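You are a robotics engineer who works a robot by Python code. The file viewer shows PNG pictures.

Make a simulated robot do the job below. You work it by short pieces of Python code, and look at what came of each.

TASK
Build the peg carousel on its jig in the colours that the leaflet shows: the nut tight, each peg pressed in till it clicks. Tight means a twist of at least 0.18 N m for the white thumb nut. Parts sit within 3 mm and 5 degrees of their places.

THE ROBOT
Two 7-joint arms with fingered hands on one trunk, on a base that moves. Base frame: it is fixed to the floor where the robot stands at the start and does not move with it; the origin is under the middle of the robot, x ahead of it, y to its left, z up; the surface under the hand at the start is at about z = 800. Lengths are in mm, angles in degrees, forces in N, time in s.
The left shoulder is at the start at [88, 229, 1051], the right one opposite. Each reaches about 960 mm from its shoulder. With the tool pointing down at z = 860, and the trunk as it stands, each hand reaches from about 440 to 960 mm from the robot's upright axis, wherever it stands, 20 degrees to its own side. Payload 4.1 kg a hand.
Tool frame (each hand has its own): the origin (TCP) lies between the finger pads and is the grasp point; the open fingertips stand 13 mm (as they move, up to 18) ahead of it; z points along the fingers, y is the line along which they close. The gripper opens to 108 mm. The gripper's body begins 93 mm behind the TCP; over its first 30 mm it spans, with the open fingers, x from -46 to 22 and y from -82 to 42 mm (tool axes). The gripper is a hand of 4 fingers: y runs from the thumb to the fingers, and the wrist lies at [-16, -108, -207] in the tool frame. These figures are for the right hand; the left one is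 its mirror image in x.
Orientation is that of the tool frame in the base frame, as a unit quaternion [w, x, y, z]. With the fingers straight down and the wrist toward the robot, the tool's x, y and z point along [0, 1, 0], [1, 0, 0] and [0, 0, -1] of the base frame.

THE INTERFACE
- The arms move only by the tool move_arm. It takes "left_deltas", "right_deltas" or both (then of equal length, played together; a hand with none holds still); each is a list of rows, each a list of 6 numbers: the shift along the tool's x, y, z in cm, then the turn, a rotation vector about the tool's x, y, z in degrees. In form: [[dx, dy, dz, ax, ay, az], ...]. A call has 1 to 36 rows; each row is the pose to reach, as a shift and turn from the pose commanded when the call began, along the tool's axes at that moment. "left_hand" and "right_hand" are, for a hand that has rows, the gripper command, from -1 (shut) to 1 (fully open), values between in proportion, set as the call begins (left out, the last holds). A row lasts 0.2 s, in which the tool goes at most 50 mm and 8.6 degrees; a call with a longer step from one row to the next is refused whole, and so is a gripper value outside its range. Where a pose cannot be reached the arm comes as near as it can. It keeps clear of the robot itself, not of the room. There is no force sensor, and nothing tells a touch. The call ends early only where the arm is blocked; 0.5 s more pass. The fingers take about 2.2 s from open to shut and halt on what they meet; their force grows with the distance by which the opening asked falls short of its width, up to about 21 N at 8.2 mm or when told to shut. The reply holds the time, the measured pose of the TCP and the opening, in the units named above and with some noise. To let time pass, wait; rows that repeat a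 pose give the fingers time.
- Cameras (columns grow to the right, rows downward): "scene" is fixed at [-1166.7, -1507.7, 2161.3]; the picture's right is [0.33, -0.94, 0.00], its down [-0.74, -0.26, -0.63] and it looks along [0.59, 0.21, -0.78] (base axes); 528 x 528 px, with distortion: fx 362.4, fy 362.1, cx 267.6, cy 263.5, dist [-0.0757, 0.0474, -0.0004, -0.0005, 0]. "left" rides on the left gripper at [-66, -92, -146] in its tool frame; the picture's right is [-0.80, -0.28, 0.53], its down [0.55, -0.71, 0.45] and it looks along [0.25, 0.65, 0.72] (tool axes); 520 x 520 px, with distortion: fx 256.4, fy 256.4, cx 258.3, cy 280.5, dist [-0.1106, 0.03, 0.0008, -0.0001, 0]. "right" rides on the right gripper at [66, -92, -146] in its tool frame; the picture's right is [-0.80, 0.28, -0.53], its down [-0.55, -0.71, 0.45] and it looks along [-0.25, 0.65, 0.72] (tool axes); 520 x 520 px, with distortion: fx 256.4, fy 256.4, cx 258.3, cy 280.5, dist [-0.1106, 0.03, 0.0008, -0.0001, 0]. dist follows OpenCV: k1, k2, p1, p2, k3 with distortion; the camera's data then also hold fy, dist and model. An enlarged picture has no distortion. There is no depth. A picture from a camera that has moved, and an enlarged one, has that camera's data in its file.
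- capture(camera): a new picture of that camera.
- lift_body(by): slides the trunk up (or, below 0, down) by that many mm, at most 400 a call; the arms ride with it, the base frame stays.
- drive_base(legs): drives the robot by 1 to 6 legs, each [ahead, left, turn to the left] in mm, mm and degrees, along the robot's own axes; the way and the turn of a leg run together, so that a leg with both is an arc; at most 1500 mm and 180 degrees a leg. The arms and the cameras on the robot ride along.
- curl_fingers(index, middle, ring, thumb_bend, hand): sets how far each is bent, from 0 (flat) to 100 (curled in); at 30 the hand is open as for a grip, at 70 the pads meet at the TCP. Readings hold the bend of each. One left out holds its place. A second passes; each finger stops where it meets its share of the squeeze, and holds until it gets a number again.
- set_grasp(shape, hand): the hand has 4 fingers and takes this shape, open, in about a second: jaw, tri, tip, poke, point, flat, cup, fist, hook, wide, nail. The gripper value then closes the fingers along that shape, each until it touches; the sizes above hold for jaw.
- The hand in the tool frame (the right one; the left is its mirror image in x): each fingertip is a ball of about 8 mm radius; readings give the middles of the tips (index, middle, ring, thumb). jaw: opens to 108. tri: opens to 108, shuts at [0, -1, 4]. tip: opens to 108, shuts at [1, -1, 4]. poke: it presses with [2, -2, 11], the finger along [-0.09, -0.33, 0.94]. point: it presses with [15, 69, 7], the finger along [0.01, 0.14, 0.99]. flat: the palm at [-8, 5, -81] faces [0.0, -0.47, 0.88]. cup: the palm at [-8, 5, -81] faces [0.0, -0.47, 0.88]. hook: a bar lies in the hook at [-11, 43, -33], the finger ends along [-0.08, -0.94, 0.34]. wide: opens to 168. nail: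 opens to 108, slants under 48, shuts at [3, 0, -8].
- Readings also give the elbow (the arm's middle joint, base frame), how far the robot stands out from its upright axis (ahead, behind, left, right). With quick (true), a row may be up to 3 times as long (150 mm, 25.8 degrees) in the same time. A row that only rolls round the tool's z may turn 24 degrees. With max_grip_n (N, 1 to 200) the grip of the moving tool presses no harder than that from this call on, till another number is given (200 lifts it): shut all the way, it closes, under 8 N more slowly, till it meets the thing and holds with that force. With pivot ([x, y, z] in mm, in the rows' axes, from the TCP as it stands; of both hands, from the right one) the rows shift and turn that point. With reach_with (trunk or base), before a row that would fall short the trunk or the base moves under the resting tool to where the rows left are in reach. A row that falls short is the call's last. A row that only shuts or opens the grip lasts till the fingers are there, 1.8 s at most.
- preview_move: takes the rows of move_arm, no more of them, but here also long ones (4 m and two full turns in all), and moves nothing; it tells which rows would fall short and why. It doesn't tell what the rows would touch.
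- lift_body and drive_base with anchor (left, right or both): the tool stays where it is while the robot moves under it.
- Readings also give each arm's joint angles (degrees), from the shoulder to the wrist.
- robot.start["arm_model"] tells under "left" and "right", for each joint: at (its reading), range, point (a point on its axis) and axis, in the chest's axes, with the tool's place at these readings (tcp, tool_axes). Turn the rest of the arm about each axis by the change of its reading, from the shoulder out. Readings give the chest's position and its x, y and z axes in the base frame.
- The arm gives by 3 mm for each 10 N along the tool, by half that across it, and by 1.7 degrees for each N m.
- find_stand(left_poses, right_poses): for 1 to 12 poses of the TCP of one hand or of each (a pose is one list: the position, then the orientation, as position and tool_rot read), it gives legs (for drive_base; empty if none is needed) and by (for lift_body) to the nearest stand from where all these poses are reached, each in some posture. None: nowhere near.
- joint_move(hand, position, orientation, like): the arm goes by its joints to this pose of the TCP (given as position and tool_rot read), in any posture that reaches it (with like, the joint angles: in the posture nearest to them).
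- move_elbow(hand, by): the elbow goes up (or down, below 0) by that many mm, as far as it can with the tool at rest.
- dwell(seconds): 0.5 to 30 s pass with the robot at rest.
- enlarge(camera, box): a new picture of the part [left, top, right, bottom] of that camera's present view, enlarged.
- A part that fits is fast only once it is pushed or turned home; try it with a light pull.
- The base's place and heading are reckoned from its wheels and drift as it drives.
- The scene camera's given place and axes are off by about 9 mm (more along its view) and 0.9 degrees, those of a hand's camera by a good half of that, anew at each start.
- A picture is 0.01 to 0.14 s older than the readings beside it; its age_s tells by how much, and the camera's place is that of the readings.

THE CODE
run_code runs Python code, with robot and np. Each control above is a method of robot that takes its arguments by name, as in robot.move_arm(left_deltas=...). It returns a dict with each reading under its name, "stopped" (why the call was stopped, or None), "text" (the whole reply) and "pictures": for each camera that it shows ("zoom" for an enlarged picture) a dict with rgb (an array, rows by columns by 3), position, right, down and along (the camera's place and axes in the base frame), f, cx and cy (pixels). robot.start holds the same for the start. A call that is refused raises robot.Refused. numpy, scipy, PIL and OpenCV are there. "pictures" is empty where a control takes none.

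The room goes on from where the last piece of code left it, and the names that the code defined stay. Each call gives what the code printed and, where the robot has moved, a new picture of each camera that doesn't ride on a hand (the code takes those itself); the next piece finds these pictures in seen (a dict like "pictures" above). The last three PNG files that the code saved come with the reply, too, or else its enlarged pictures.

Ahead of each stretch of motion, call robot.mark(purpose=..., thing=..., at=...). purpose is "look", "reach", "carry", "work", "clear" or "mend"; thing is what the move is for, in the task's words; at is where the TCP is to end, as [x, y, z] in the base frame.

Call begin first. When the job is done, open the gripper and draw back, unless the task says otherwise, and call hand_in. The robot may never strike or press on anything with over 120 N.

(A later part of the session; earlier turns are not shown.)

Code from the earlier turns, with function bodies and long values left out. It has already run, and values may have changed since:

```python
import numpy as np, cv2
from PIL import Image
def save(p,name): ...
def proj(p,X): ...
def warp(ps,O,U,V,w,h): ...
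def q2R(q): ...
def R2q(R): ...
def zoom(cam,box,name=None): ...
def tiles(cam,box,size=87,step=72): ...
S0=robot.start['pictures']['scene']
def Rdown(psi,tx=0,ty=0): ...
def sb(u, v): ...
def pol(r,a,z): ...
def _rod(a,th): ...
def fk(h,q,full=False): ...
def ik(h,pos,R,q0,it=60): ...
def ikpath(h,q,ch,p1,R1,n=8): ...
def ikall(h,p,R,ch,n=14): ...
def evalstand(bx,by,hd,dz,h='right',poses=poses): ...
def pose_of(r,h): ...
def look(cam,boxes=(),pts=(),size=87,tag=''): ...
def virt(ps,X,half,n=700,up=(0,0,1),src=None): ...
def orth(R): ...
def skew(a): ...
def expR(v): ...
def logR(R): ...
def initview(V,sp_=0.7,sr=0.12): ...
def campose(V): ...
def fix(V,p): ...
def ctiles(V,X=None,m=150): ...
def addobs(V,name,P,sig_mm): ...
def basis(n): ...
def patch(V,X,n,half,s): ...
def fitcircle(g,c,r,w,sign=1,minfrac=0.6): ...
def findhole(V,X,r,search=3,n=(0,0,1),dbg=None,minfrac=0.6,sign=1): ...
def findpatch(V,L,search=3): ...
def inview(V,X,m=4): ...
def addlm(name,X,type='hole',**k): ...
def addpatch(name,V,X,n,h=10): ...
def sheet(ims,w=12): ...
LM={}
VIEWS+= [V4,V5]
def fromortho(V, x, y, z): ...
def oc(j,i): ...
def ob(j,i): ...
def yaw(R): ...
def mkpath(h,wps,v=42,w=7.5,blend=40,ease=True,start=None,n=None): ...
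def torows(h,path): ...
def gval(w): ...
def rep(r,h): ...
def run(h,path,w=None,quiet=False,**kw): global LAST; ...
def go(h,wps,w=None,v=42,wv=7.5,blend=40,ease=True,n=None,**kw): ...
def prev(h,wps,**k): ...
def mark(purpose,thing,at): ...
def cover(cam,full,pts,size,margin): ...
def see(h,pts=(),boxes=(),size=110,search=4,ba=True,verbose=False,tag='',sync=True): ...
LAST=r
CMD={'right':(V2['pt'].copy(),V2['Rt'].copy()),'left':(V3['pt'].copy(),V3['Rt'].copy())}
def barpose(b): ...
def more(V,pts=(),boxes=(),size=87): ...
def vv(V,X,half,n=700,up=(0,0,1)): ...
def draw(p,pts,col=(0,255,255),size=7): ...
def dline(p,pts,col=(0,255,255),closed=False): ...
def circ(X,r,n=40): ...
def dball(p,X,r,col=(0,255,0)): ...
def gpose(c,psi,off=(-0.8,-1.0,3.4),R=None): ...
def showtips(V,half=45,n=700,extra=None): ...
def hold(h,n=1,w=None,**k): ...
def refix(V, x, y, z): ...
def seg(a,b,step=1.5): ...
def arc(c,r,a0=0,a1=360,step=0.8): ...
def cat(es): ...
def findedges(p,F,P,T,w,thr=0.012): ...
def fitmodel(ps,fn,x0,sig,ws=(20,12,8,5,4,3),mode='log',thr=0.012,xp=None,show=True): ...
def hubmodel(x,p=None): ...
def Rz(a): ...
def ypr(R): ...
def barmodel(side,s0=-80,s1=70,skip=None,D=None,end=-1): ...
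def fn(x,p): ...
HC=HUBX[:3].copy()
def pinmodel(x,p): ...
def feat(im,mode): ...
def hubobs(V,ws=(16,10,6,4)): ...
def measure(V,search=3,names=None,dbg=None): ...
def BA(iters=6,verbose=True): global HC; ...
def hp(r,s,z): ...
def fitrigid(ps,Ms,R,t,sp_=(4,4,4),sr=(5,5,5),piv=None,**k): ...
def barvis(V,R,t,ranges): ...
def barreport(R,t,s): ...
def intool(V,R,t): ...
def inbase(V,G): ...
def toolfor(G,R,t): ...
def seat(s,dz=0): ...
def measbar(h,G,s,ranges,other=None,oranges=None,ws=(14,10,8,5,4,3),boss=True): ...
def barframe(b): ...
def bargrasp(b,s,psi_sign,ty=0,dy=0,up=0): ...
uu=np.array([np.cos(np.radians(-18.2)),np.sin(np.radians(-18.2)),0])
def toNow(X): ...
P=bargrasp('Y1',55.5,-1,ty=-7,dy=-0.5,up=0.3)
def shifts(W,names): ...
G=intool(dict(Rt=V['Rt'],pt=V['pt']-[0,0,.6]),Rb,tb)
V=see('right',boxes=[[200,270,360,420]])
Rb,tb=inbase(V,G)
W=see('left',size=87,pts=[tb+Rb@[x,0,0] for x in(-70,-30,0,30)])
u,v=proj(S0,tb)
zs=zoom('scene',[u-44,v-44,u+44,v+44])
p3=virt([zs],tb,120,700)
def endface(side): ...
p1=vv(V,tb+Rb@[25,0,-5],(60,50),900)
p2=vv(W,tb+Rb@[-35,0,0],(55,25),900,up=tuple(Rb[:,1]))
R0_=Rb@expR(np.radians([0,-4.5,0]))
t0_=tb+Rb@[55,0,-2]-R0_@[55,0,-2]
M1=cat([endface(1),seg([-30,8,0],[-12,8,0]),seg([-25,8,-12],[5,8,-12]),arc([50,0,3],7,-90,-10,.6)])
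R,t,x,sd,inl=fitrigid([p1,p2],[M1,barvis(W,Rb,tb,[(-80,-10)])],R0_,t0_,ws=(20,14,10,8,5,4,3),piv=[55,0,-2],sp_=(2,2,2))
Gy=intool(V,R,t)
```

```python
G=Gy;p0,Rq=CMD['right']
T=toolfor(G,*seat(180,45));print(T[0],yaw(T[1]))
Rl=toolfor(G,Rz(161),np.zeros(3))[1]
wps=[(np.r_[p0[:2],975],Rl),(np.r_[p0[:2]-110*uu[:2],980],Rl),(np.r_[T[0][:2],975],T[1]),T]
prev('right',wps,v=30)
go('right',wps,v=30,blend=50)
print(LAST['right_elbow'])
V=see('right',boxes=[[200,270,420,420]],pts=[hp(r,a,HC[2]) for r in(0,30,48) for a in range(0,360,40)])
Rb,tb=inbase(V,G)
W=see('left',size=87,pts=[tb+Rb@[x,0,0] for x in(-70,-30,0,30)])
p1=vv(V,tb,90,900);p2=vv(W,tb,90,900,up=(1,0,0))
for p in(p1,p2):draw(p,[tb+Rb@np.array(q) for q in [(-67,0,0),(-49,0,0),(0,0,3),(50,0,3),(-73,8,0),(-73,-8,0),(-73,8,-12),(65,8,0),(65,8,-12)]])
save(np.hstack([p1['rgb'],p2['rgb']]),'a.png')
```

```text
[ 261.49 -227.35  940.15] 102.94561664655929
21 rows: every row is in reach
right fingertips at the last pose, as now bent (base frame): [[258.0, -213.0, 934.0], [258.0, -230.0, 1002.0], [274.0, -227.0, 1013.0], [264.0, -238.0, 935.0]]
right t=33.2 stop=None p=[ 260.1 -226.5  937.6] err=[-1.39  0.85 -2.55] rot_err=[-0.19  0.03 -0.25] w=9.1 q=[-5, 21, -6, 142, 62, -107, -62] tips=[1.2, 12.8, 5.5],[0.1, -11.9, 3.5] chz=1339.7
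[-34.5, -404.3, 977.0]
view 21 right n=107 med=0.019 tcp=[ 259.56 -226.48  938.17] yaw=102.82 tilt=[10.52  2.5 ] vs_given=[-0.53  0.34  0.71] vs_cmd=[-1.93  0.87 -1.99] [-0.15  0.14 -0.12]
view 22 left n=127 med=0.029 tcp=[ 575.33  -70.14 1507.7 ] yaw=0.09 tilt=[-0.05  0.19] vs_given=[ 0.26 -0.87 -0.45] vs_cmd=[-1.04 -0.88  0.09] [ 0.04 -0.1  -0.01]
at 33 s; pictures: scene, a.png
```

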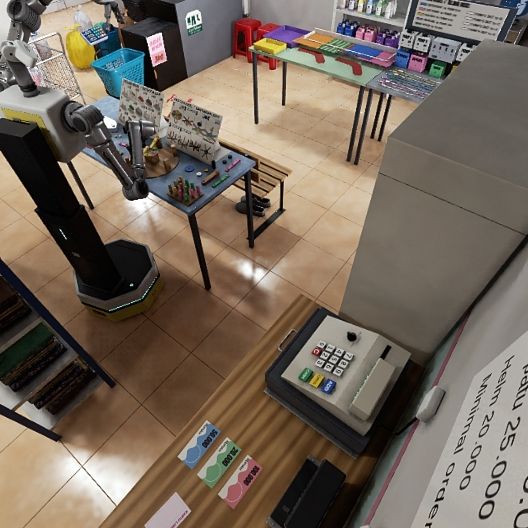

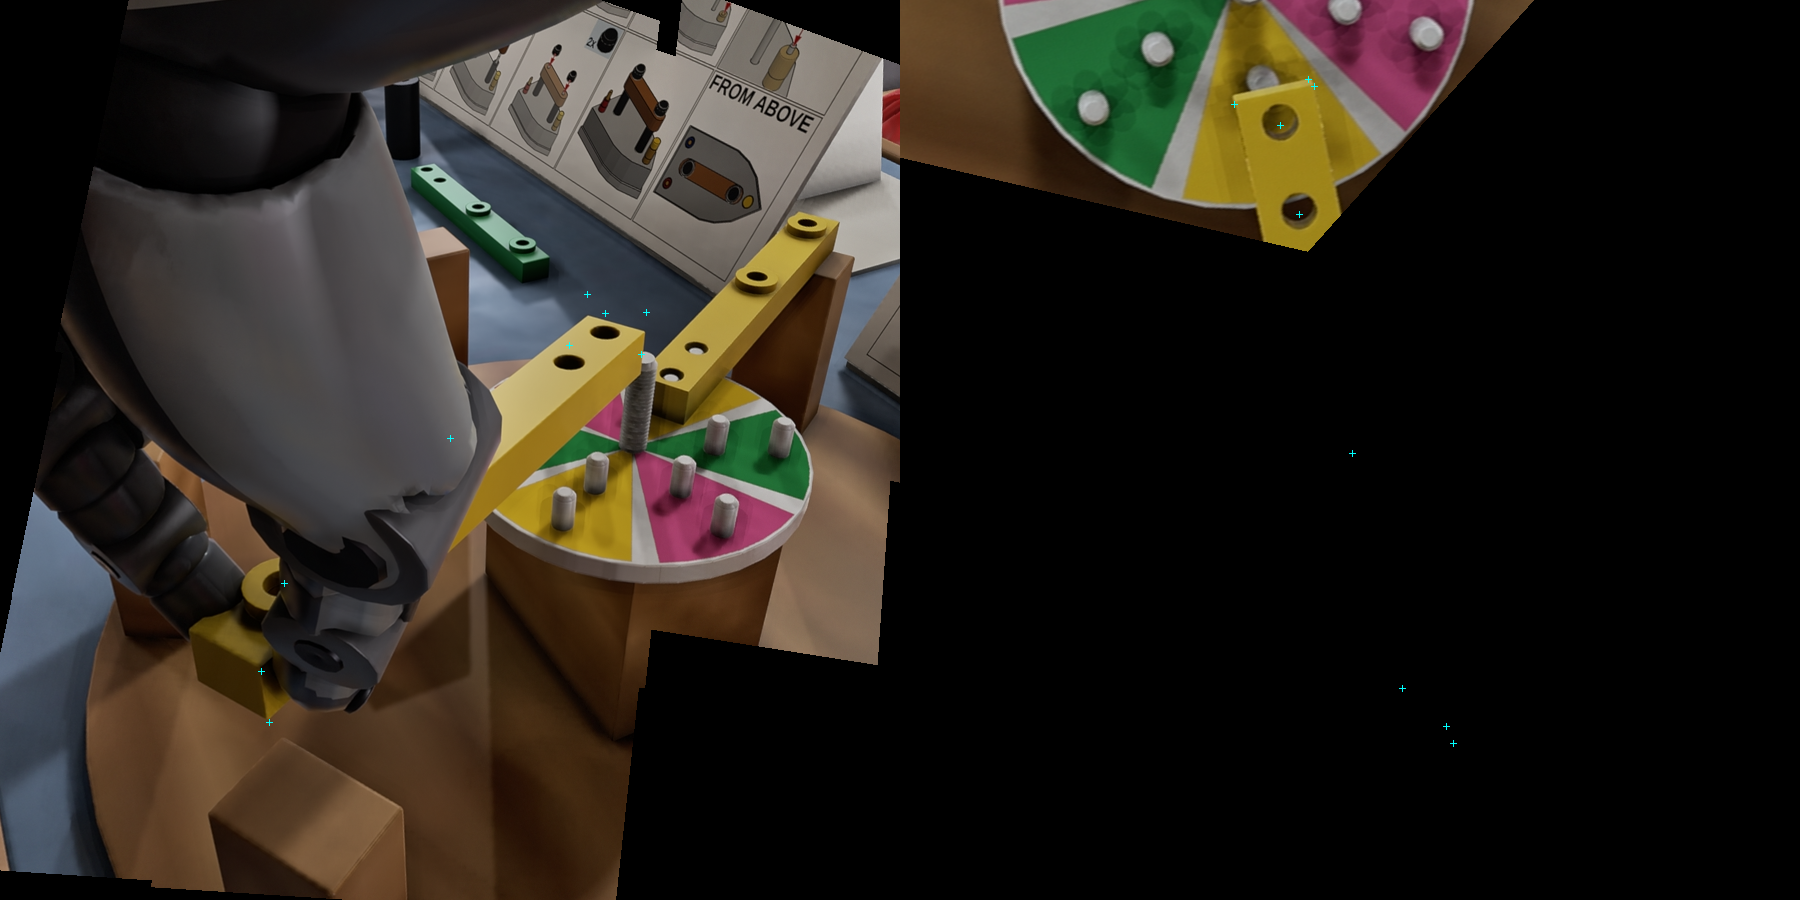

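```python
def measY1(G,V,W,pre=0,ws=(20,14,10,8,5,4,3)):
    Rb,tb=inbase(V,G);R0_=Rb@expR(np.radians([0,pre,0]));t0_=tb+Rb@[55,0,-2]-R0_@[55,0,-2]
    p1=vv(V,t0_+R0_@[5,0,-5],(60,50),1100);p2=vv(W,t0_+R0_@[-55,0,0],(28,14),550,up=tuple(Rb[:,1]))
    a=barvis(V,R0_,t0_,[(-80,-25)])
    M1=cat([endface(1),a,seg([-25,8,-12],[10,8,-12]),seg([-25,8,0],[-10,8,0]),arc([50,0,3],7,-90,-10,.6)])
    R,t,x,sd,inl=fitrigid([p1,p2],[M1,barvis(W,Rb,tb,[(-80,-44)])],R0_,t0_,ws=ws,piv=[55,0,-2],sp_=(2,2,2));print(x,sd,inl)
    Gn=intool(V,R,t);print('grip pt',Gn[1]+Gn[0]@[55.5,0,0],ypr(Rdown(90)@Gn[0]));barreport(R,t,180)
    im=p1['rgb'].copy();im[-p2['rgb'].shape[0]:,-550:]=p2['rgb'];save(im,'a.png');return Gn
print(ypr(Rdown(90)@G[0]))
G=measY1(G,V,W,-2.8)
```

```text
[178.97 -11.04   0.42]
[ 0.2  -0.08  0.27  1.69  0.29 -0.24] [0.04 0.08 0.09 0.3  0.05 0.04] [np.float64(0.79), np.float64(0.78)]
grip pt [-0.26  0.75  1.78] [178.71 -13.55   2.17]
bar vs seat (radial, tang, up): hole0 [ 2.59 -0.29 37.6 ] hole1 [ 2.57 -0.4  38.44] outer [ 2.46 -1.04 43.06] ypr [-0.37 -2.67  1.82]
at 33 s; pictures: a.png
```

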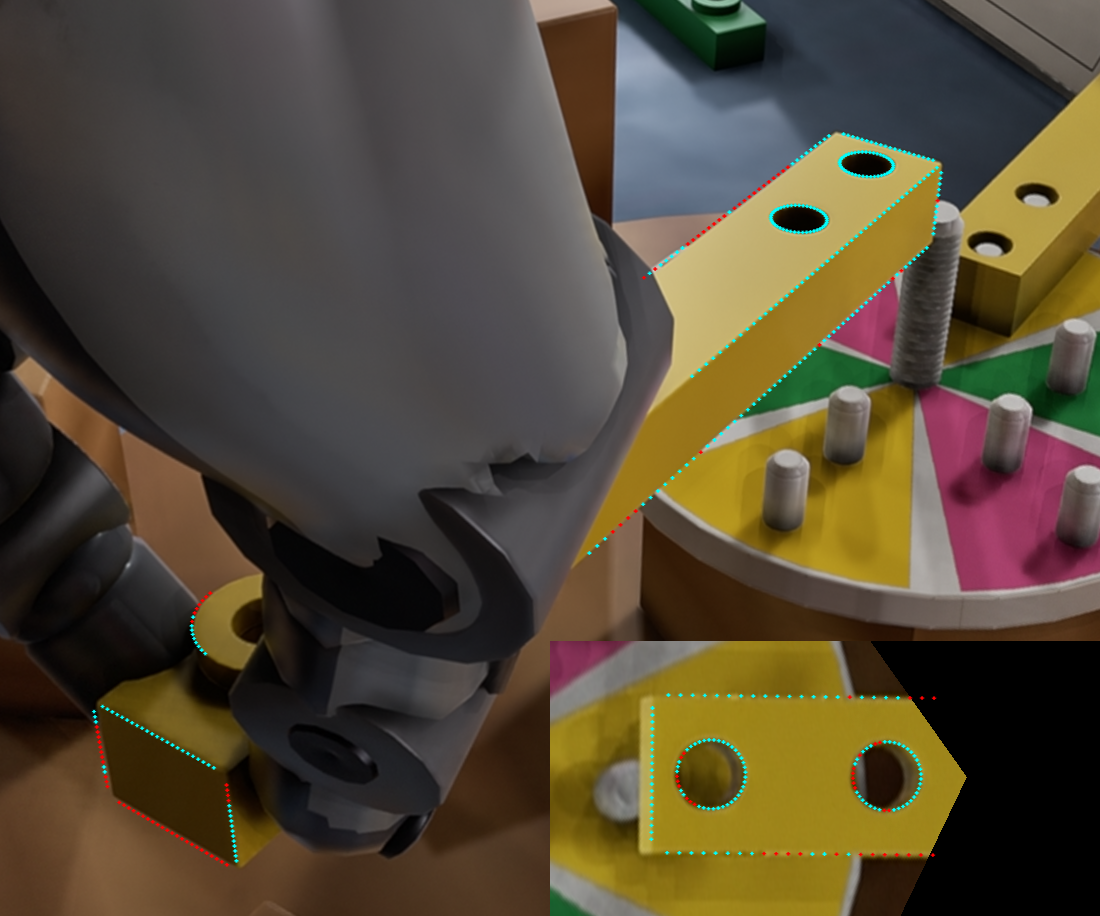

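```python
CMD['right']=(V['pt'].copy(),V['Rt'].copy())
T=toolfor(G,*seat(180,15.5))
go('right',[T],v=12)
def seeY1():
    V=see('right',boxes=[[200,270,420,420]],pts=[hp(r,a,HC[2]) for r in(0,30,48) for a in range(0,360,40)],size=100)
    Rb,tb=inbase(V,G)
    W=see('left',size=87,pts=[tb+Rb@[x,0,0] for x in(-70,-50,-30)]);CMD['right']=(V['pt'].copy(),V['Rt'].copy());return V,W
V,W=seeY1();G=measY1(G,V,W,ws=(14,10,8,5,4,3))
```

```text
right t=34.5 stop=None p=[ 263.1 -227.1  909.9] err=[ 1.48  0.48 -0.4 ] rot_err=[-0.34 -0.29 -0.42] w=9.1 q=[-8, 27, -11, 139, 62, -95, -67] tips=[1.2, 12.8, 5.5],[0.1, -11.9, 3.5] chz=1340.2
view 23 right n=107 med=0.031 tcp=[ 262.54 -226.94  910.87] yaw=102.91 tilt=[12.86  4.42] vs_given=[-1.19 -0.19  0.72] vs_cmd=[0.92 0.64 0.57] [-0.37 -0.14 -0.28]
view 24 left n=127 med=0.029 tcp=[ 575.36  -69.38 1507.66] yaw=0.11 tilt=[-0.04  0.14] vs_given=[ 0.29 -0.46 -0.36] vs_cmd=[ 0.03  0.76 -0.04] [-0.04 -0.    0.01]
[ 0.05  0.22  0.64  0.39 -0.65  0.16] [0.04 0.09 0.09 0.33 0.05 0.05] [np.float64(0.9), np.float64(0.69)]
grip pt [-0.38  0.56  1.14] [178.84 -14.21   2.53]
bar vs seat (radial, tang, up): hole0 [-0.78  0.31 15.31] hole1 [-0.78  0.27 15.5 ] outer [-0.79  0.04 16.51] ypr [-0.13 -0.59  0.78]
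at 35 s; pictures: scene, a.png
```

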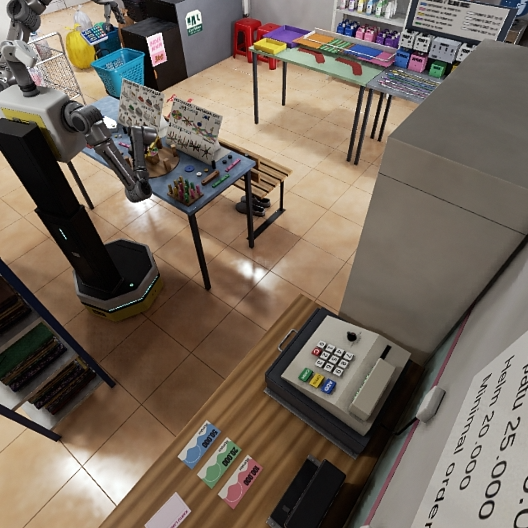

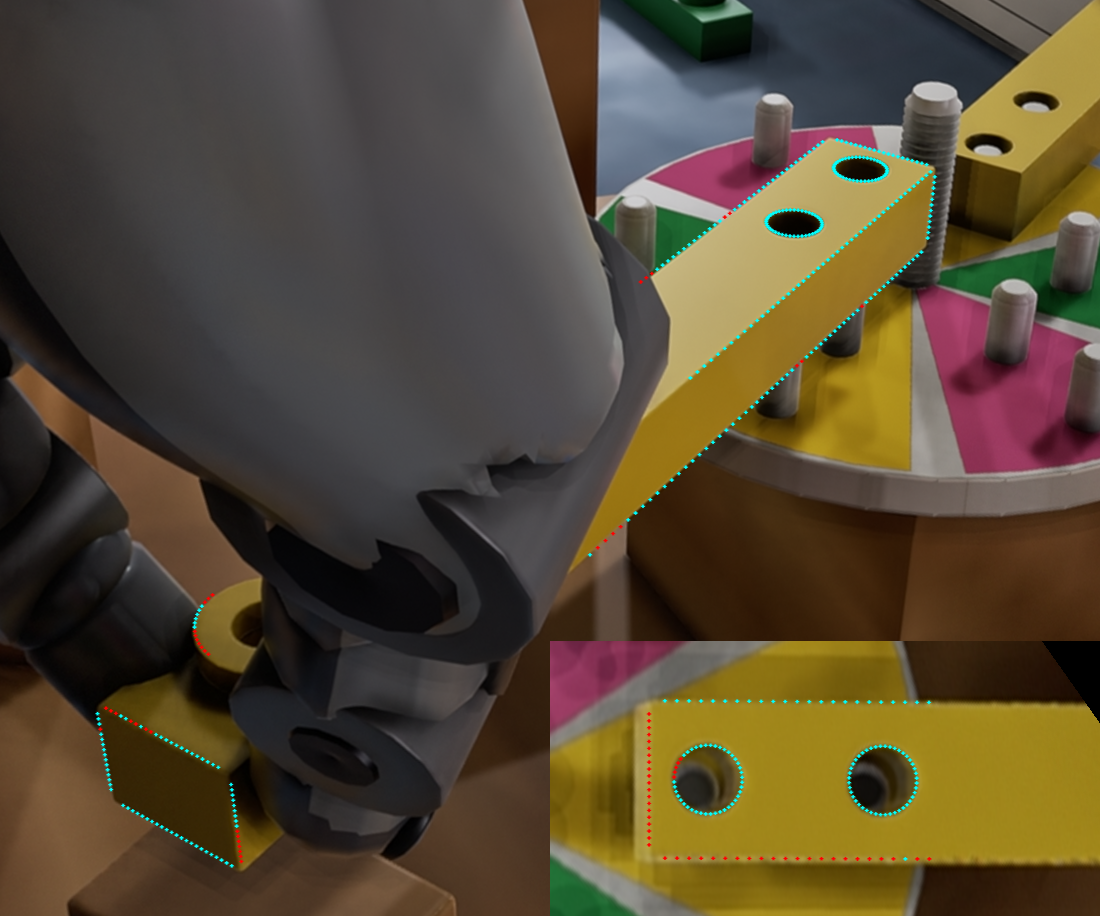

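```python
run('right',[toolfor(G,*seat(180,z)) for z in (13.5,11,7,3,0,-0.3)])
V,W=seeY1();G=measY1(G,V,W,ws=(14,10,8,5,4,3))
```

```text
right t=36.2 stop=None p=[ 262.3 -227.5  894.6] err=[ 0.65 -0.22  0.62] rot_err=[ 0.31 -0.08 -0.01] w=9.3 q=[-10, 27, -11, 137, 62, -92, -70] tips=[0.7, 12.4, 3.8],[0.1, -11.9, 3.5] chz=1340.2
view 25 right n=106 med=0.012 tcp=[ 261.68 -227.58  894.62] yaw=103.24 tilt=[13.21  5.59] vs_given=[-0.01  0.32 -0.27] vs_cmd=[ 0.03 -0.3   0.63] [0.25 0.03 0.18]
view 26 left n=127 med=0.028 tcp=[ 575.14  -69.29 1507.81] yaw=0.11 tilt=[-0.05  0.15] vs_given=[ 0.36 -0.45 -0.41] vs_cmd=[-0.21  0.09  0.15] [ 0.    0.01 -0.  ]
[-0.13 -0.23 -0.41  0.26 -0.02 -0.17] [0.04 0.08 0.09 0.34 0.05 0.04] [np.float64(0.83), np.float64(0.8)]
grip pt [-0.42  0.78  1.58] [178.67 -14.22   2.83]
bar vs seat (radial, tang, up): hole0 [-0.08  0.02 -0.07] hole1 [-0.08  0.02 -0.07] outer [-0.08  0.04 -0.07] ypr [ 0.01 -0.    0.02]
at 36 s; pictures: scene, a.png
```

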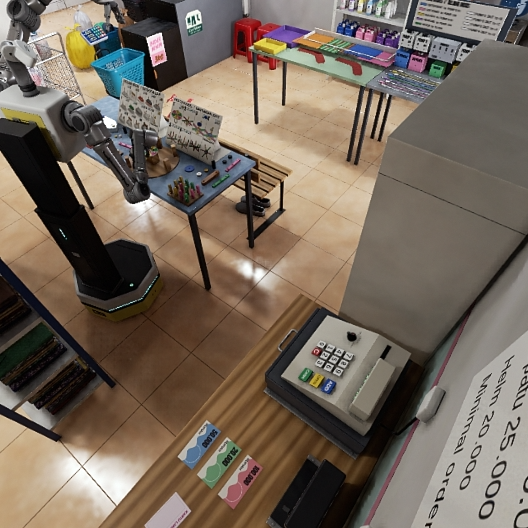

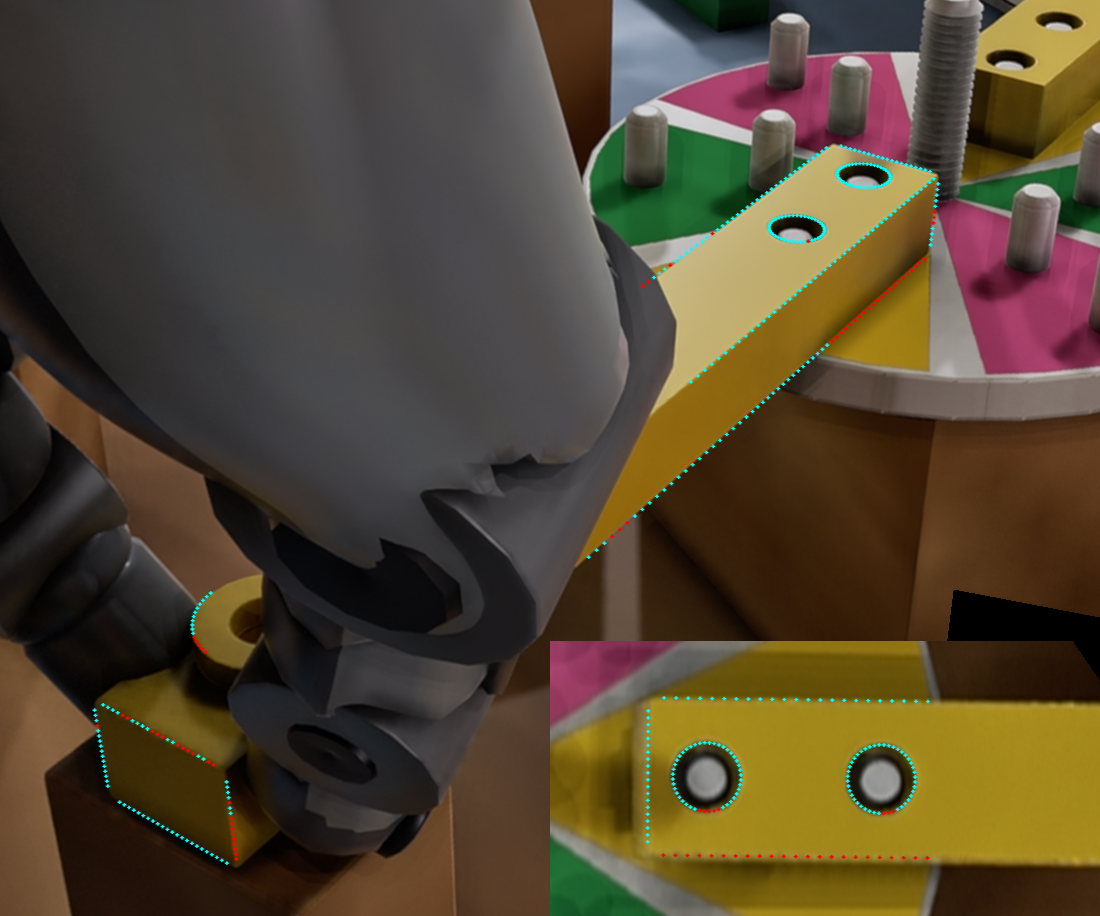

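```python
def addseated(b,s):
    for k,r_ in((2,90),(3,140)):addlm(f'{b}s_{k}',hp(r_,s,HC[2]+15),r=3.4,t0=len(VIEWS),sig=[2,2,1])
def release(h,thing,w=28):
    mark("clear",thing,CMD[h][0]);hold(h,1,w=w)
def reachbar(b,thing,s,sgn,via,zc=965,dry=False):
    P=bargrasp(b,s,sgn);p0,Rq=CMD['right']
    wps=[(np.r_[p0[:2],zc],Rq)]+via+[(np.r_[P[0][:2],zc-20],P[1]),(P[0]+[0,0,7],P[1])]
    r=prev('right',wps)
    if dry or 'every row is in reach' not in r:return
    mark("reach",thing,P[0]);go('right',wps,blend=45);print('elbow',LAST['right_elbow'])
    R,t=barframe(b);V=see('right',pts=[t+R@[x,0,0] for x in range(-70,70,20)]);return V
release('right','second yellow arm');addseated('Y1',180)
V=reachbar('G1','green arm',-5,1,[])
save(showtips(V,70,800),'a.png')
```

```text
right t=37.9 stop=None p=[ 262.3 -227.5  894.1] err=[ 0.62  0.08 -0.51] rot_err=[-0.04 -0.23 -0.21] w=29.3 q=[-10, 27, -11, 137, 62, -92, -70] tips=[-0.2, 21.9, 4.0],[-0.7, -23.1, 3.0] chz=1340.2
23 rows: every row is in reach
right fingertips at the last pose, as now bent (base frame): [[621.0, 51.0, 816.0], [593.0, 50.0, 875.0], [585.0, 34.0, 881.0], [578.0, 64.0, 818.0]]
right t=43.2 stop=None p=[601.8  59.1 820.8] err=[2.97 1.22 0.17] rot_err=[-0.05 -0.32 -0.01] w=29.3 q=[55, -1, -77, 51, 16, -71, 97] tips=[-0.2, 21.9, 4.0],[-0.7, -23.1, 3.0] chz=1338.3
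elbow [283.3, -181.7, 1117.0]
view 27 right n=7 med=0.013 tcp=[600.78  59.35 821.38] yaw=-18.01 tilt=[0.56 0.11] vs_given=[-0.15  0.23 -0.67] vs_cmd=[1.95 1.47 0.74] [ 0.11 -0.56  0.13]
at 43 s; pictures: scene, a.png
```

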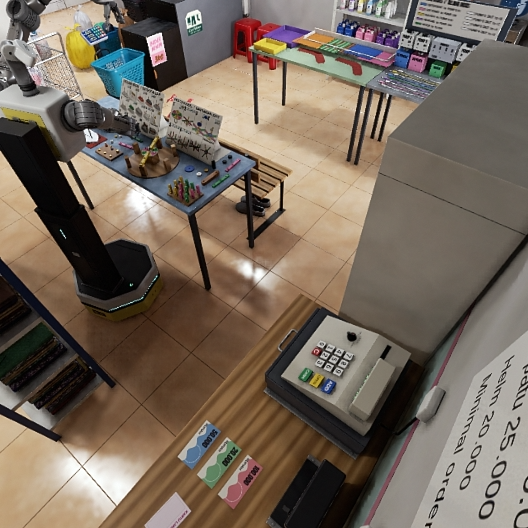

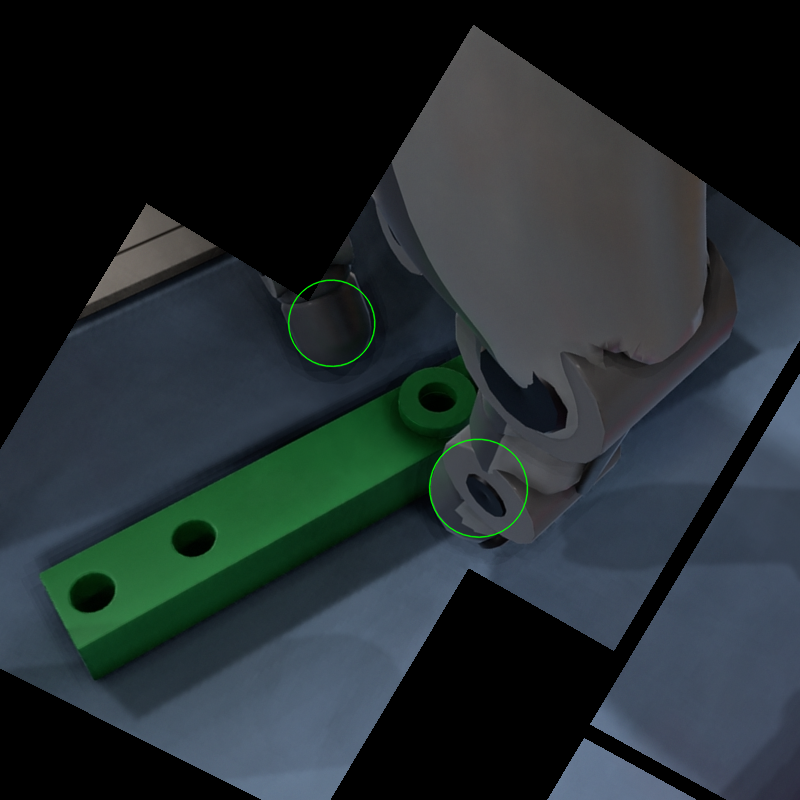

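```python
def takebar(b,thing,s,sgn,sec,via=[],zc=965):
    global G
    P=bargrasp(b,s,sgn);R,t=barframe(b)
    for k in range(4):LM[f'{b}_{k}']['t1']=len(VIEWS)-1
    go('right',[P],n=2,ease=False,w=22,quiet=True);hold('right',3,w=0)
    G=intool(dict(pt=P[0]+[0,0,.6],Rt=P[1]),R,t);G=(G[0],G[1]+[0,0.6,0])
    T=toolfor(G,*seat(sec,18))
    wps=[(np.r_[P[0][:2],zc],P[1])]+via+[(np.r_[T[0][:2],zc],T[1]),T]
    r=prev('right',wps,v=40)
    if 'every row is in reach' not in r:return False
    mark("carry",thing,toolfor(G,*seat(sec))[0]);go('right',wps,v=40,blend=45);print('elbow',LAST['right_elbow']);return True
def barvis(V,R,t,ranges):
    o=R.T@(campose(V)[1]-t);side=1 if o[1]>0 else -1
    P,T=barmodel(side);m=np.zeros(len(P),bool)
    for a,b in ranges:m|=(P[:,0]>=a)&(P[:,0]<=b)
    if (abs(o[1])-8)/o[2]<0.15:m&=P[:,2]>-.5
    return P[m],T[m]
if takebar('G1','green arm',-5,1,300):
    G,V=measbar('right',G,300,[(-80,-12)],'left',[(-80,-38),(52,70)],ws=(30,20,14,10,8,5,4,3))
```

```text
right t=46.8 stop=None p=[598.   55.4 813.4] err=[-0.94 -2.13 -0.28] rot_err=[-0.23  0.12 -0.08] w=12.2 q=[55, -1, -79, 50, 18, -70, 98] tips=[0.7, 11.9, 3.6],[0.5, -13.7, 2.6] chz=1338.0
16 rows: every row is in reach
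right fingertips at the last pose, as now bent (base frame): [[468.0, -252.0, 910.0], [463.0, -270.0, 975.0], [474.0, -285.0, 984.0], [449.0, -270.0, 911.0]]
right t=51.2 stop=None p=[ 461.  -260.8  915.2] err=[-0.19 -1.13  1.62] rot_err=[-0.07  0.41 -0.1 ] w=12.2 q=[40, 66, -73, 118, 38, -37, 36] tips=[0.7, 11.9, 3.6],[-0.3, -13.3, 2.2] chz=1338.7
elbow [169.8, -585.8, 1228.3]
view 28 right n=110 med=0.016 tcp=[ 460.22 -260.35  915.07] yaw=42.01 tilt=[-0.45  0.08] vs_given=[ 0.52  0.52 -1.02] vs_cmd=[-0.98 -0.68  1.5 ] [0.08 0.45 0.07]
view 29 left n=122 med=0.021 tcp=[ 575.08  -69.34 1507.91] yaw=0.10 tilt=[-0.05  0.16] vs_given=[ 0.31 -0.41 -0.3 ] vs_cmd=[-0.06 -0.05  0.1 ] [ 0.01  0.   -0.01]
fit [-2.79 -1.79  1.65 -1.52  0.61  1.4 ] [0.04 0.05 0.09 0.28 0.2  0.12] [np.float64(0.7), np.float64(0.76)]
in tool [-2.47 -0.48  1.26] [ 1.4   0.63 -1.51]
bar vs seat (radial, tang, up): hole0 [-3.14 -3.71 21.69] hole1 [-3.15 -3.25 21.38] outer [-3.2  -0.73 19.65] ypr [ 1.46  1.   -1.79]
at 51 s; pictures: scene, a.png
```

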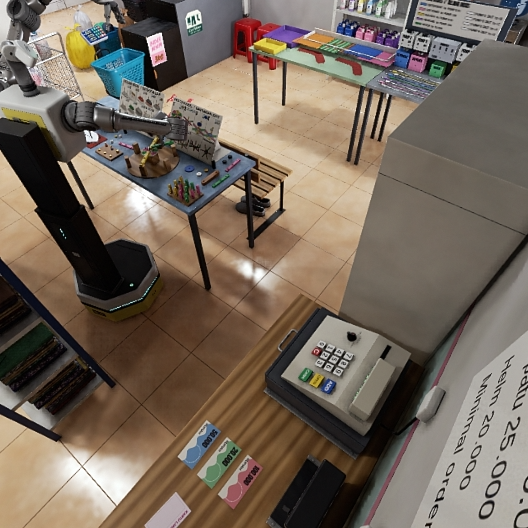

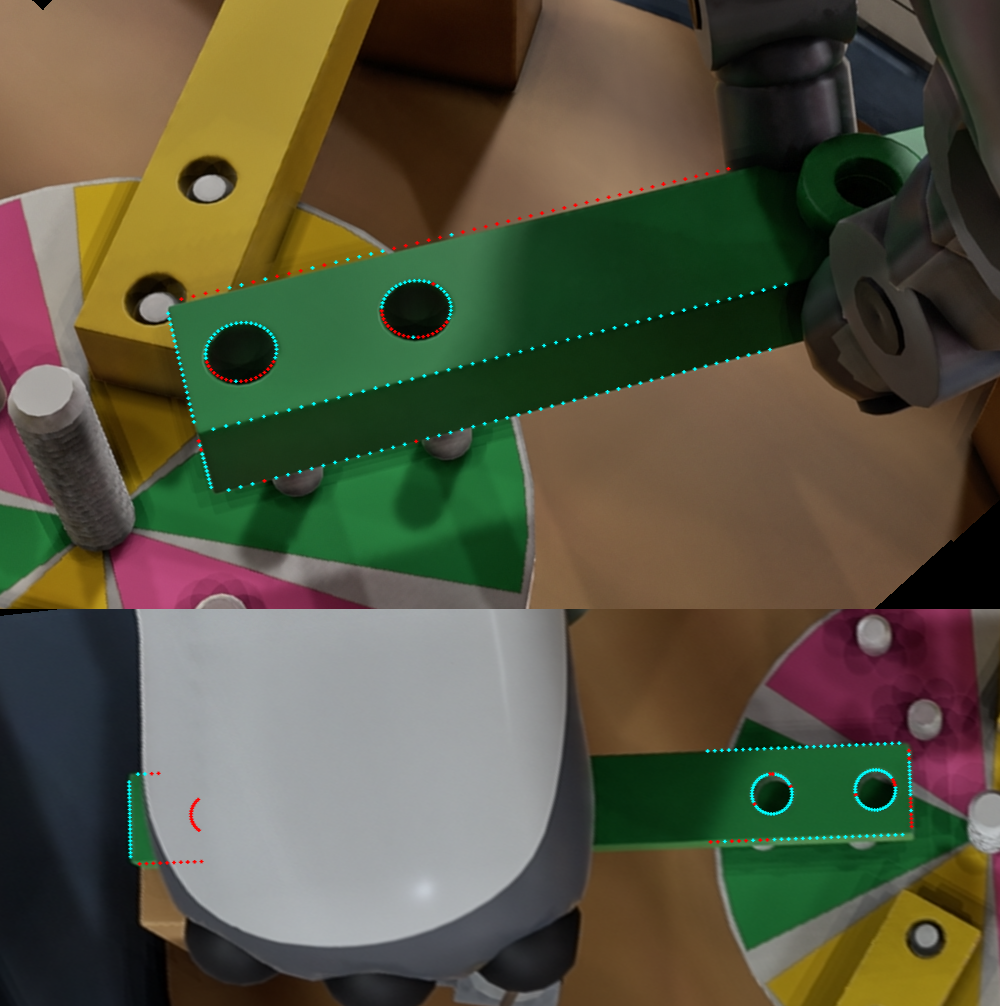

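```python
def barvis(V,R,t,ranges):
    o=R.T@(campose(V)[1]-t);side=1 if o[1]>0 else -1
    P,T=barmodel(side);m=np.zeros(len(P),bool)
    for a,b in ranges:m|=(P[:,0]>=a)&(P[:,0]<=b)
    if (abs(o[1])-8)/o[2]<0.15:m&=P[:,2]>-.5
    else:
        far=(P[:,1]*side<-7.9)&(np.abs(T[:,0])>.99);P[far]+=[0,.12*side,-.1]
        bot=(P[:,2]<-11.9)&(np.abs(T[:,0])>.99);P[bot]+=[0,-.12*side,.1]
    return P[m],T[m]
go('right',[toolfor(G,*seat(300,14))],n=3,ease=False)
G,V=measbar('right',G,300,[(-80,-12)],'left',[(-80,-25),(63,70)])
```

```text
right t=52.3 stop=None p=[ 463.1 -261.8  906.5] err=[-0.33 -0.35 -2.03] rot_err=[-0.12 -0.28 -0.34] w=12.2 q=[37, 65, -71, 117, 32, -36, 38] tips=[0.7, 11.9, 3.6],[-0.3, -13.3, 2.2] chz=1338.7
view 30 right n=110 med=0.010 tcp=[ 463.12 -261.63  907.88] yaw=40.38 tilt=[1.78 0.57] vs_given=[-0.39 -1.02 -0.83] vs_cmd=[-0.31 -0.18 -0.65] [ 0.03 -0.23 -0.17]
view 31 left n=123 med=0.021 tcp=[ 575.27  -69.18 1507.88] yaw=0.10 tilt=[-0.05  0.15] vs_given=[ 0.32 -0.34 -0.31] vs_cmd=[ 0.19  0.15 -0.03] [-0.01  0.    0.  ]
fit [ 0.07 -0.1  -0.15 -1.04 -0.12 -0.04] [0.04 0.05 0.08 0.29 0.2  0.12] [np.float64(0.85), np.float64(0.79)]
in tool [-2.54 -0.58  1.33] [ 1.36  0.51 -2.55]
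bar vs seat (radial, tang, up): hole0 [-0.   -0.47 12.98] hole1 [-0.   -0.53 13.06] outer [-0.01 -0.89 13.49] ypr [-0.21 -0.25 -0.84]
at 52 s; pictures: scene, a.png
```

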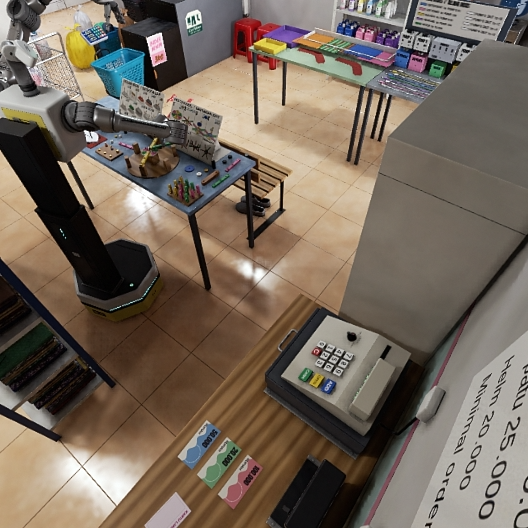

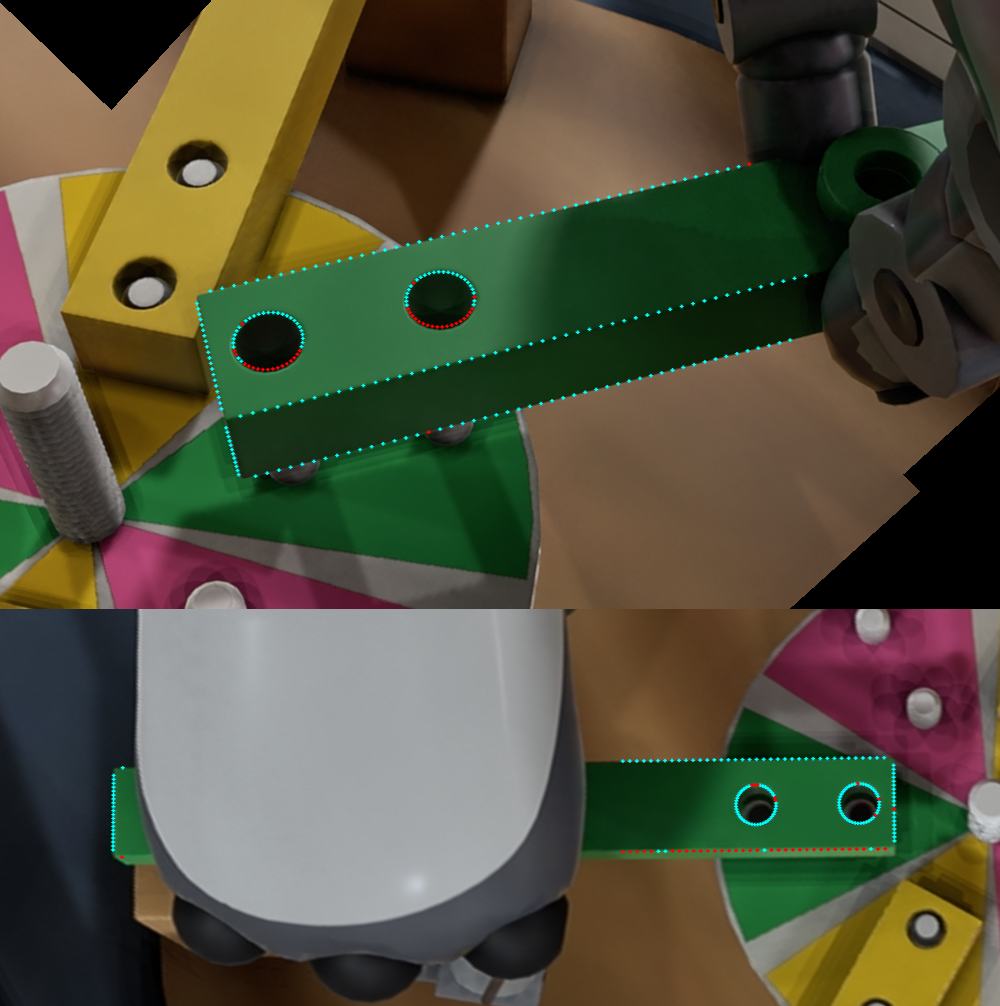

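```python
run('right',[toolfor(G,*seat(300,z)) for z in (11.5,8,4,0.5,-0.7)])
G,V=measbar('right',G,300,[(-80,-12)],'left',[(-80,-25),(63,70)])
save(np.array(Image.open('a.png').resize((600,600))),'a.png')
```

```text
right t=53.8 stop=None p=[ 464.6 -262.1  893.4] err=[ 1.06 -0.76 -0.53] rot_err=[-0.17  0.08 -0.37] w=12.2 q=[36, 64, -70, 115, 31, -35, 38] tips=[0.7, 11.9, 3.6],[-0.3, -13.3, 2.2] chz=1338.7
view 32 right n=110 med=0.013 tcp=[ 463.91 -261.66  894.63] yaw=40.38 tilt=[2.05 1.29] vs_given=[0.52 0.19 1.35] vs_cmd=[ 0.36 -0.33  0.7 ] [-0.03  0.19 -0.2 ]
view 33 left n=123 med=0.021 tcp=[ 575.12  -69.29 1507.99] yaw=0.11 tilt=[-0.04  0.16] vs_given=[ 0.25 -0.36 -0.32] vs_cmd=[-0.15 -0.11  0.11] [ 0.02 -0.01  0.  ]
fit [ 0.01  0.02 -0.12 -0.42 -0.13  0.03] [0.03 0.05 0.08 0.28 0.21 0.14] [np.float64(0.89), np.float64(0.77)]
in tool [-2.55 -0.51  1.36] [ 1.39  0.38 -2.98]
bar vs seat (radial, tang, up): hole0 [ 0.56  0.19 -0.03] hole1 [ 0.56  0.14 -0.02] outer [ 0.55 -0.15  0.01] ypr [-0.16 -0.02 -0.58]
at 54 s; pictures: scene, a.png
```

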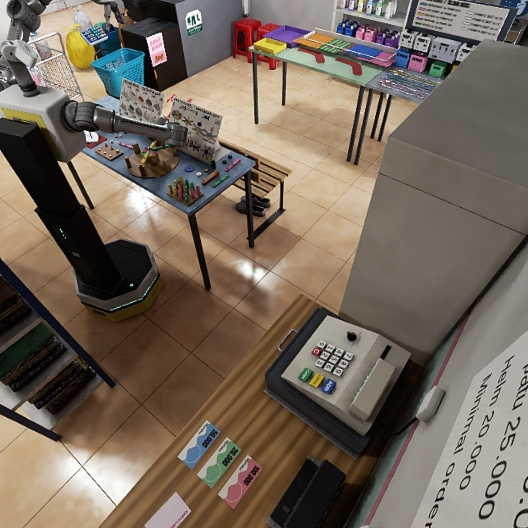

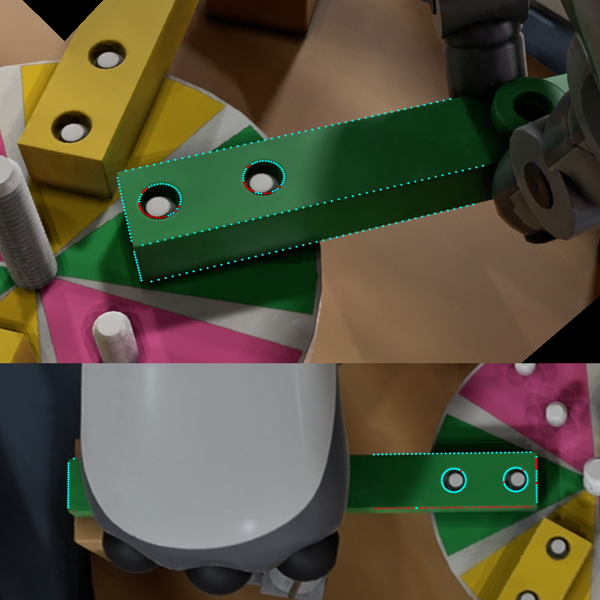

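```python
release('right','green arm');addseated('G1',300)
V=reachbar('P1','pink arm',15,-1,[])
save(showtips(V,70,600),'a.png')
```

```text
right t=55.3 stop=None p=[ 464.3 -261.6  893.4] err=[ 0.39  0.06 -1.23] rot_err=[-0.15 -0.11 -0.17] w=31.9 q=[36, 64, -70, 115, 31, -35, 38] tips=[0.4, 22.1, 4.3],[-1.1, -23.2, 3.1] chz=1338.7
15 rows: every row is in reach
right fingertips at the last pose, as now bent (base frame): [[526.0, 76.0, 815.0], [497.0, 72.0, 873.0], [492.0, 55.0, 880.0], [481.0, 83.0, 816.0]]
right t=59.4 stop=None p=[504.7  79.9 817.6] err=[-0.4  -0.16 -2.99] rot_err=[-0.18 -0.15  0.27] w=31.9 q=[46, 4, -78, 73, 8, -81, 96] tips=[0.4, 22.1, 4.3],[-1.1, -23.2, 3.1] chz=1338.4
elbow [256.5, -227.6, 1073.8]
view 34 right n=2 med=0.011 tcp=[503.76  79.38 819.15] yaw=-10.06 tilt=[ 0.2  -0.05] vs_given=[-0.55  0.63 -0.3 ] vs_cmd=[-1.33 -0.69 -1.44] [-0.05 -0.19  0.44]
at 59 s; pictures: scene, a.png
```

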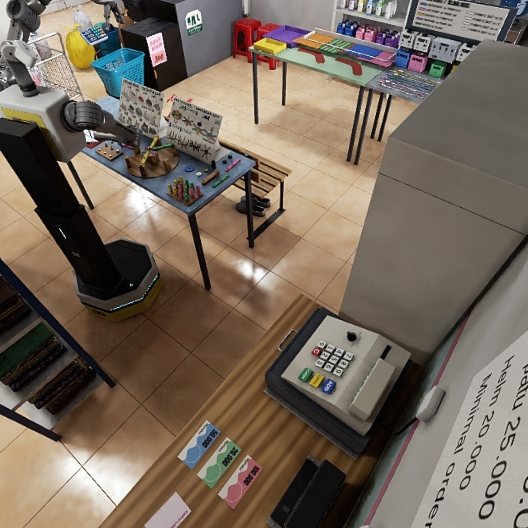

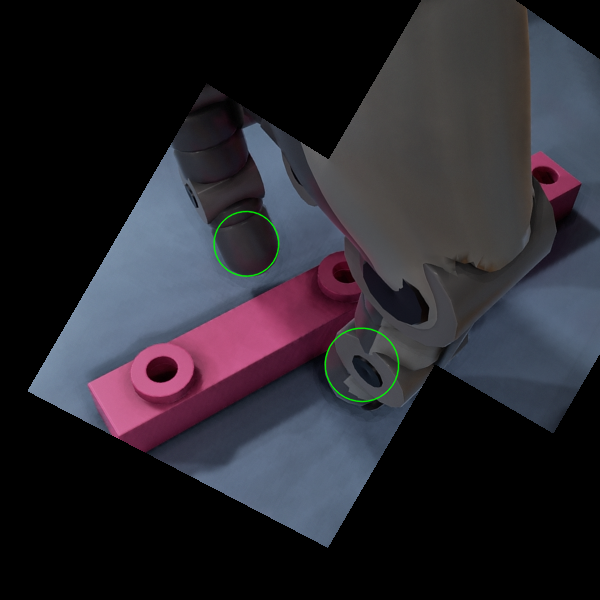

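```python
def measbar(h,G,s,ranges,other=None,oranges=None,ws=(14,10,8,5,4,3),scale=.7):
    Rb,tb=CMD[h][1]@G[0],CMD[h][1]@G[1]+CMD[h][0]
    pts=[tb+Rb@[x,y,z] for x in range(-75,76,15) for y in(-12,12) for z in(0,-12)]+[hp(r,a,HC[2]) for r in(0,30,48) for a in range(0,360,40)]
    V=see(h,pts=pts,size=87);Rb,tb=inbase(V,G)
    lo=max(-73,min(a for a,b in ranges));hi=min(65,max(b for a,b in ranges))
    c=np.mean([(tb+Rb@[x,0,-4]-campose(V)[1])/np.linalg.norm(tb+Rb@[x,0,-4]-campose(V)[1]) for x in(lo,hi)],0);c=campose(V)[1]+c/np.linalg.norm(c)*185
    ps=[vv(V,c,(min((hi-lo)/2+22,72),45),1100)];Ms=[barvis(V,Rb,tb,ranges)]
    if other:
        W=see(other,pts=pts,size=87);Rb,tb=inbase(V,G);o=campose(W)[1]-tb
        ps.append(vv(W,tb+Rb@[-4,0,0],(92,25),1100,up=tuple(Rb[:,1]*np.sign(-o@Rb[:,1])) if o[2]/np.linalg.norm(o)>.85 else (0,0,1)));Ms.append(barvis(W,Rb,tb,oranges))
        CMD[h]=(V['pt'].copy(),V['Rt'].copy())
    R,t,x,sd,inl=fitrigid(ps,Ms,Rb,tb,ws=ws,sp_=(2,2,2),sr=(3,3,3));print('fit',x,sd,inl)
    G=intool(V,R,t);print('in tool',G[1],ypr(Rdown(90)@G[0]));barreport(R,t,s)
    save(cv2.resize(np.vstack([p['rgb'] for p in ps]),None,fx=scale,fy=scale,interpolation=cv2.INTER_AREA),'a.png')
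    return G,V
if takebar('P1','pink arm',15,-1,60):
    G,V=measbar('right',G,60,[(-80,-62),(30,70)],'left',[(-80,-44),(50,70)],ws=(30,20,14,10,8,5,4,3),scale=1)
```

```text
right t=61.7 stop=None p=[506.3  80.2 812.2] err=[ 1.1   0.41 -1.41] rot_err=[-0.09 -0.07 -0.19] w=14.3 q=[46, 3, -78, 72, 8, -80, 97] tips=[0.9, 13.3, 3.7],[0.4, -13.0, 2.7] chz=1338.4
12 rows: every row is in reach
right fingertips at the last pose, as now bent (base frame): [[449.0, -99.0, 910.0], [430.0, -103.0, 976.0], [423.0, -119.0, 984.0], [424.0, -91.0, 912.0]]
right t=65.3 stop=None p=[436.5 -96.  915.1] err=[-0.79  0.69  1.53] rot_err=[-0.04  0.25 -0.17] w=14.2 q=[36, 27, -69, 115, 6, -103, 95] tips=[1.5, 11.5, 2.6],[0.4, -13.0, 2.7] chz=1338.2
elbow [217.6, -394.0, 1068.0]
view 35 right n=115 med=0.018 tcp=[437.32 -95.42 914.26] yaw=-18.07 tilt=[-0.14  0.1 ] vs_given=[-0.32 -1.41 -0.04] vs_cmd=[0.03 1.27 0.69] [ 0.1   0.14 -0.  ]
view 36 left n=121 med=0.031 tcp=[ 574.94  -68.34 1508.07] yaw=0.10 tilt=[-0.04  0.12] vs_given=[ 0.44 -0.22  0.7 ] vs_cmd=[-0.17  0.96  0.08] [-0.04 -0.01 -0.  ]
fit [ 0.14  0.44  0.69  1.6  -0.65  0.22] [0.04 0.06 0.11 0.4  0.08 0.05] [np.float64(0.91), np.float64(0.86)]
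in tool [-15.17  -0.38   1.7 ] [-179.79   -0.65    1.6 ]
bar vs seat (radial, tang, up): hole0 [ 1.31  0.97 18.34] hole1 [ 1.31  1.03 18.56] outer [ 1.3   1.37 19.77] ypr [ 0.2  -0.7   1.77]
at 65 s; pictures: scene, a.png
```

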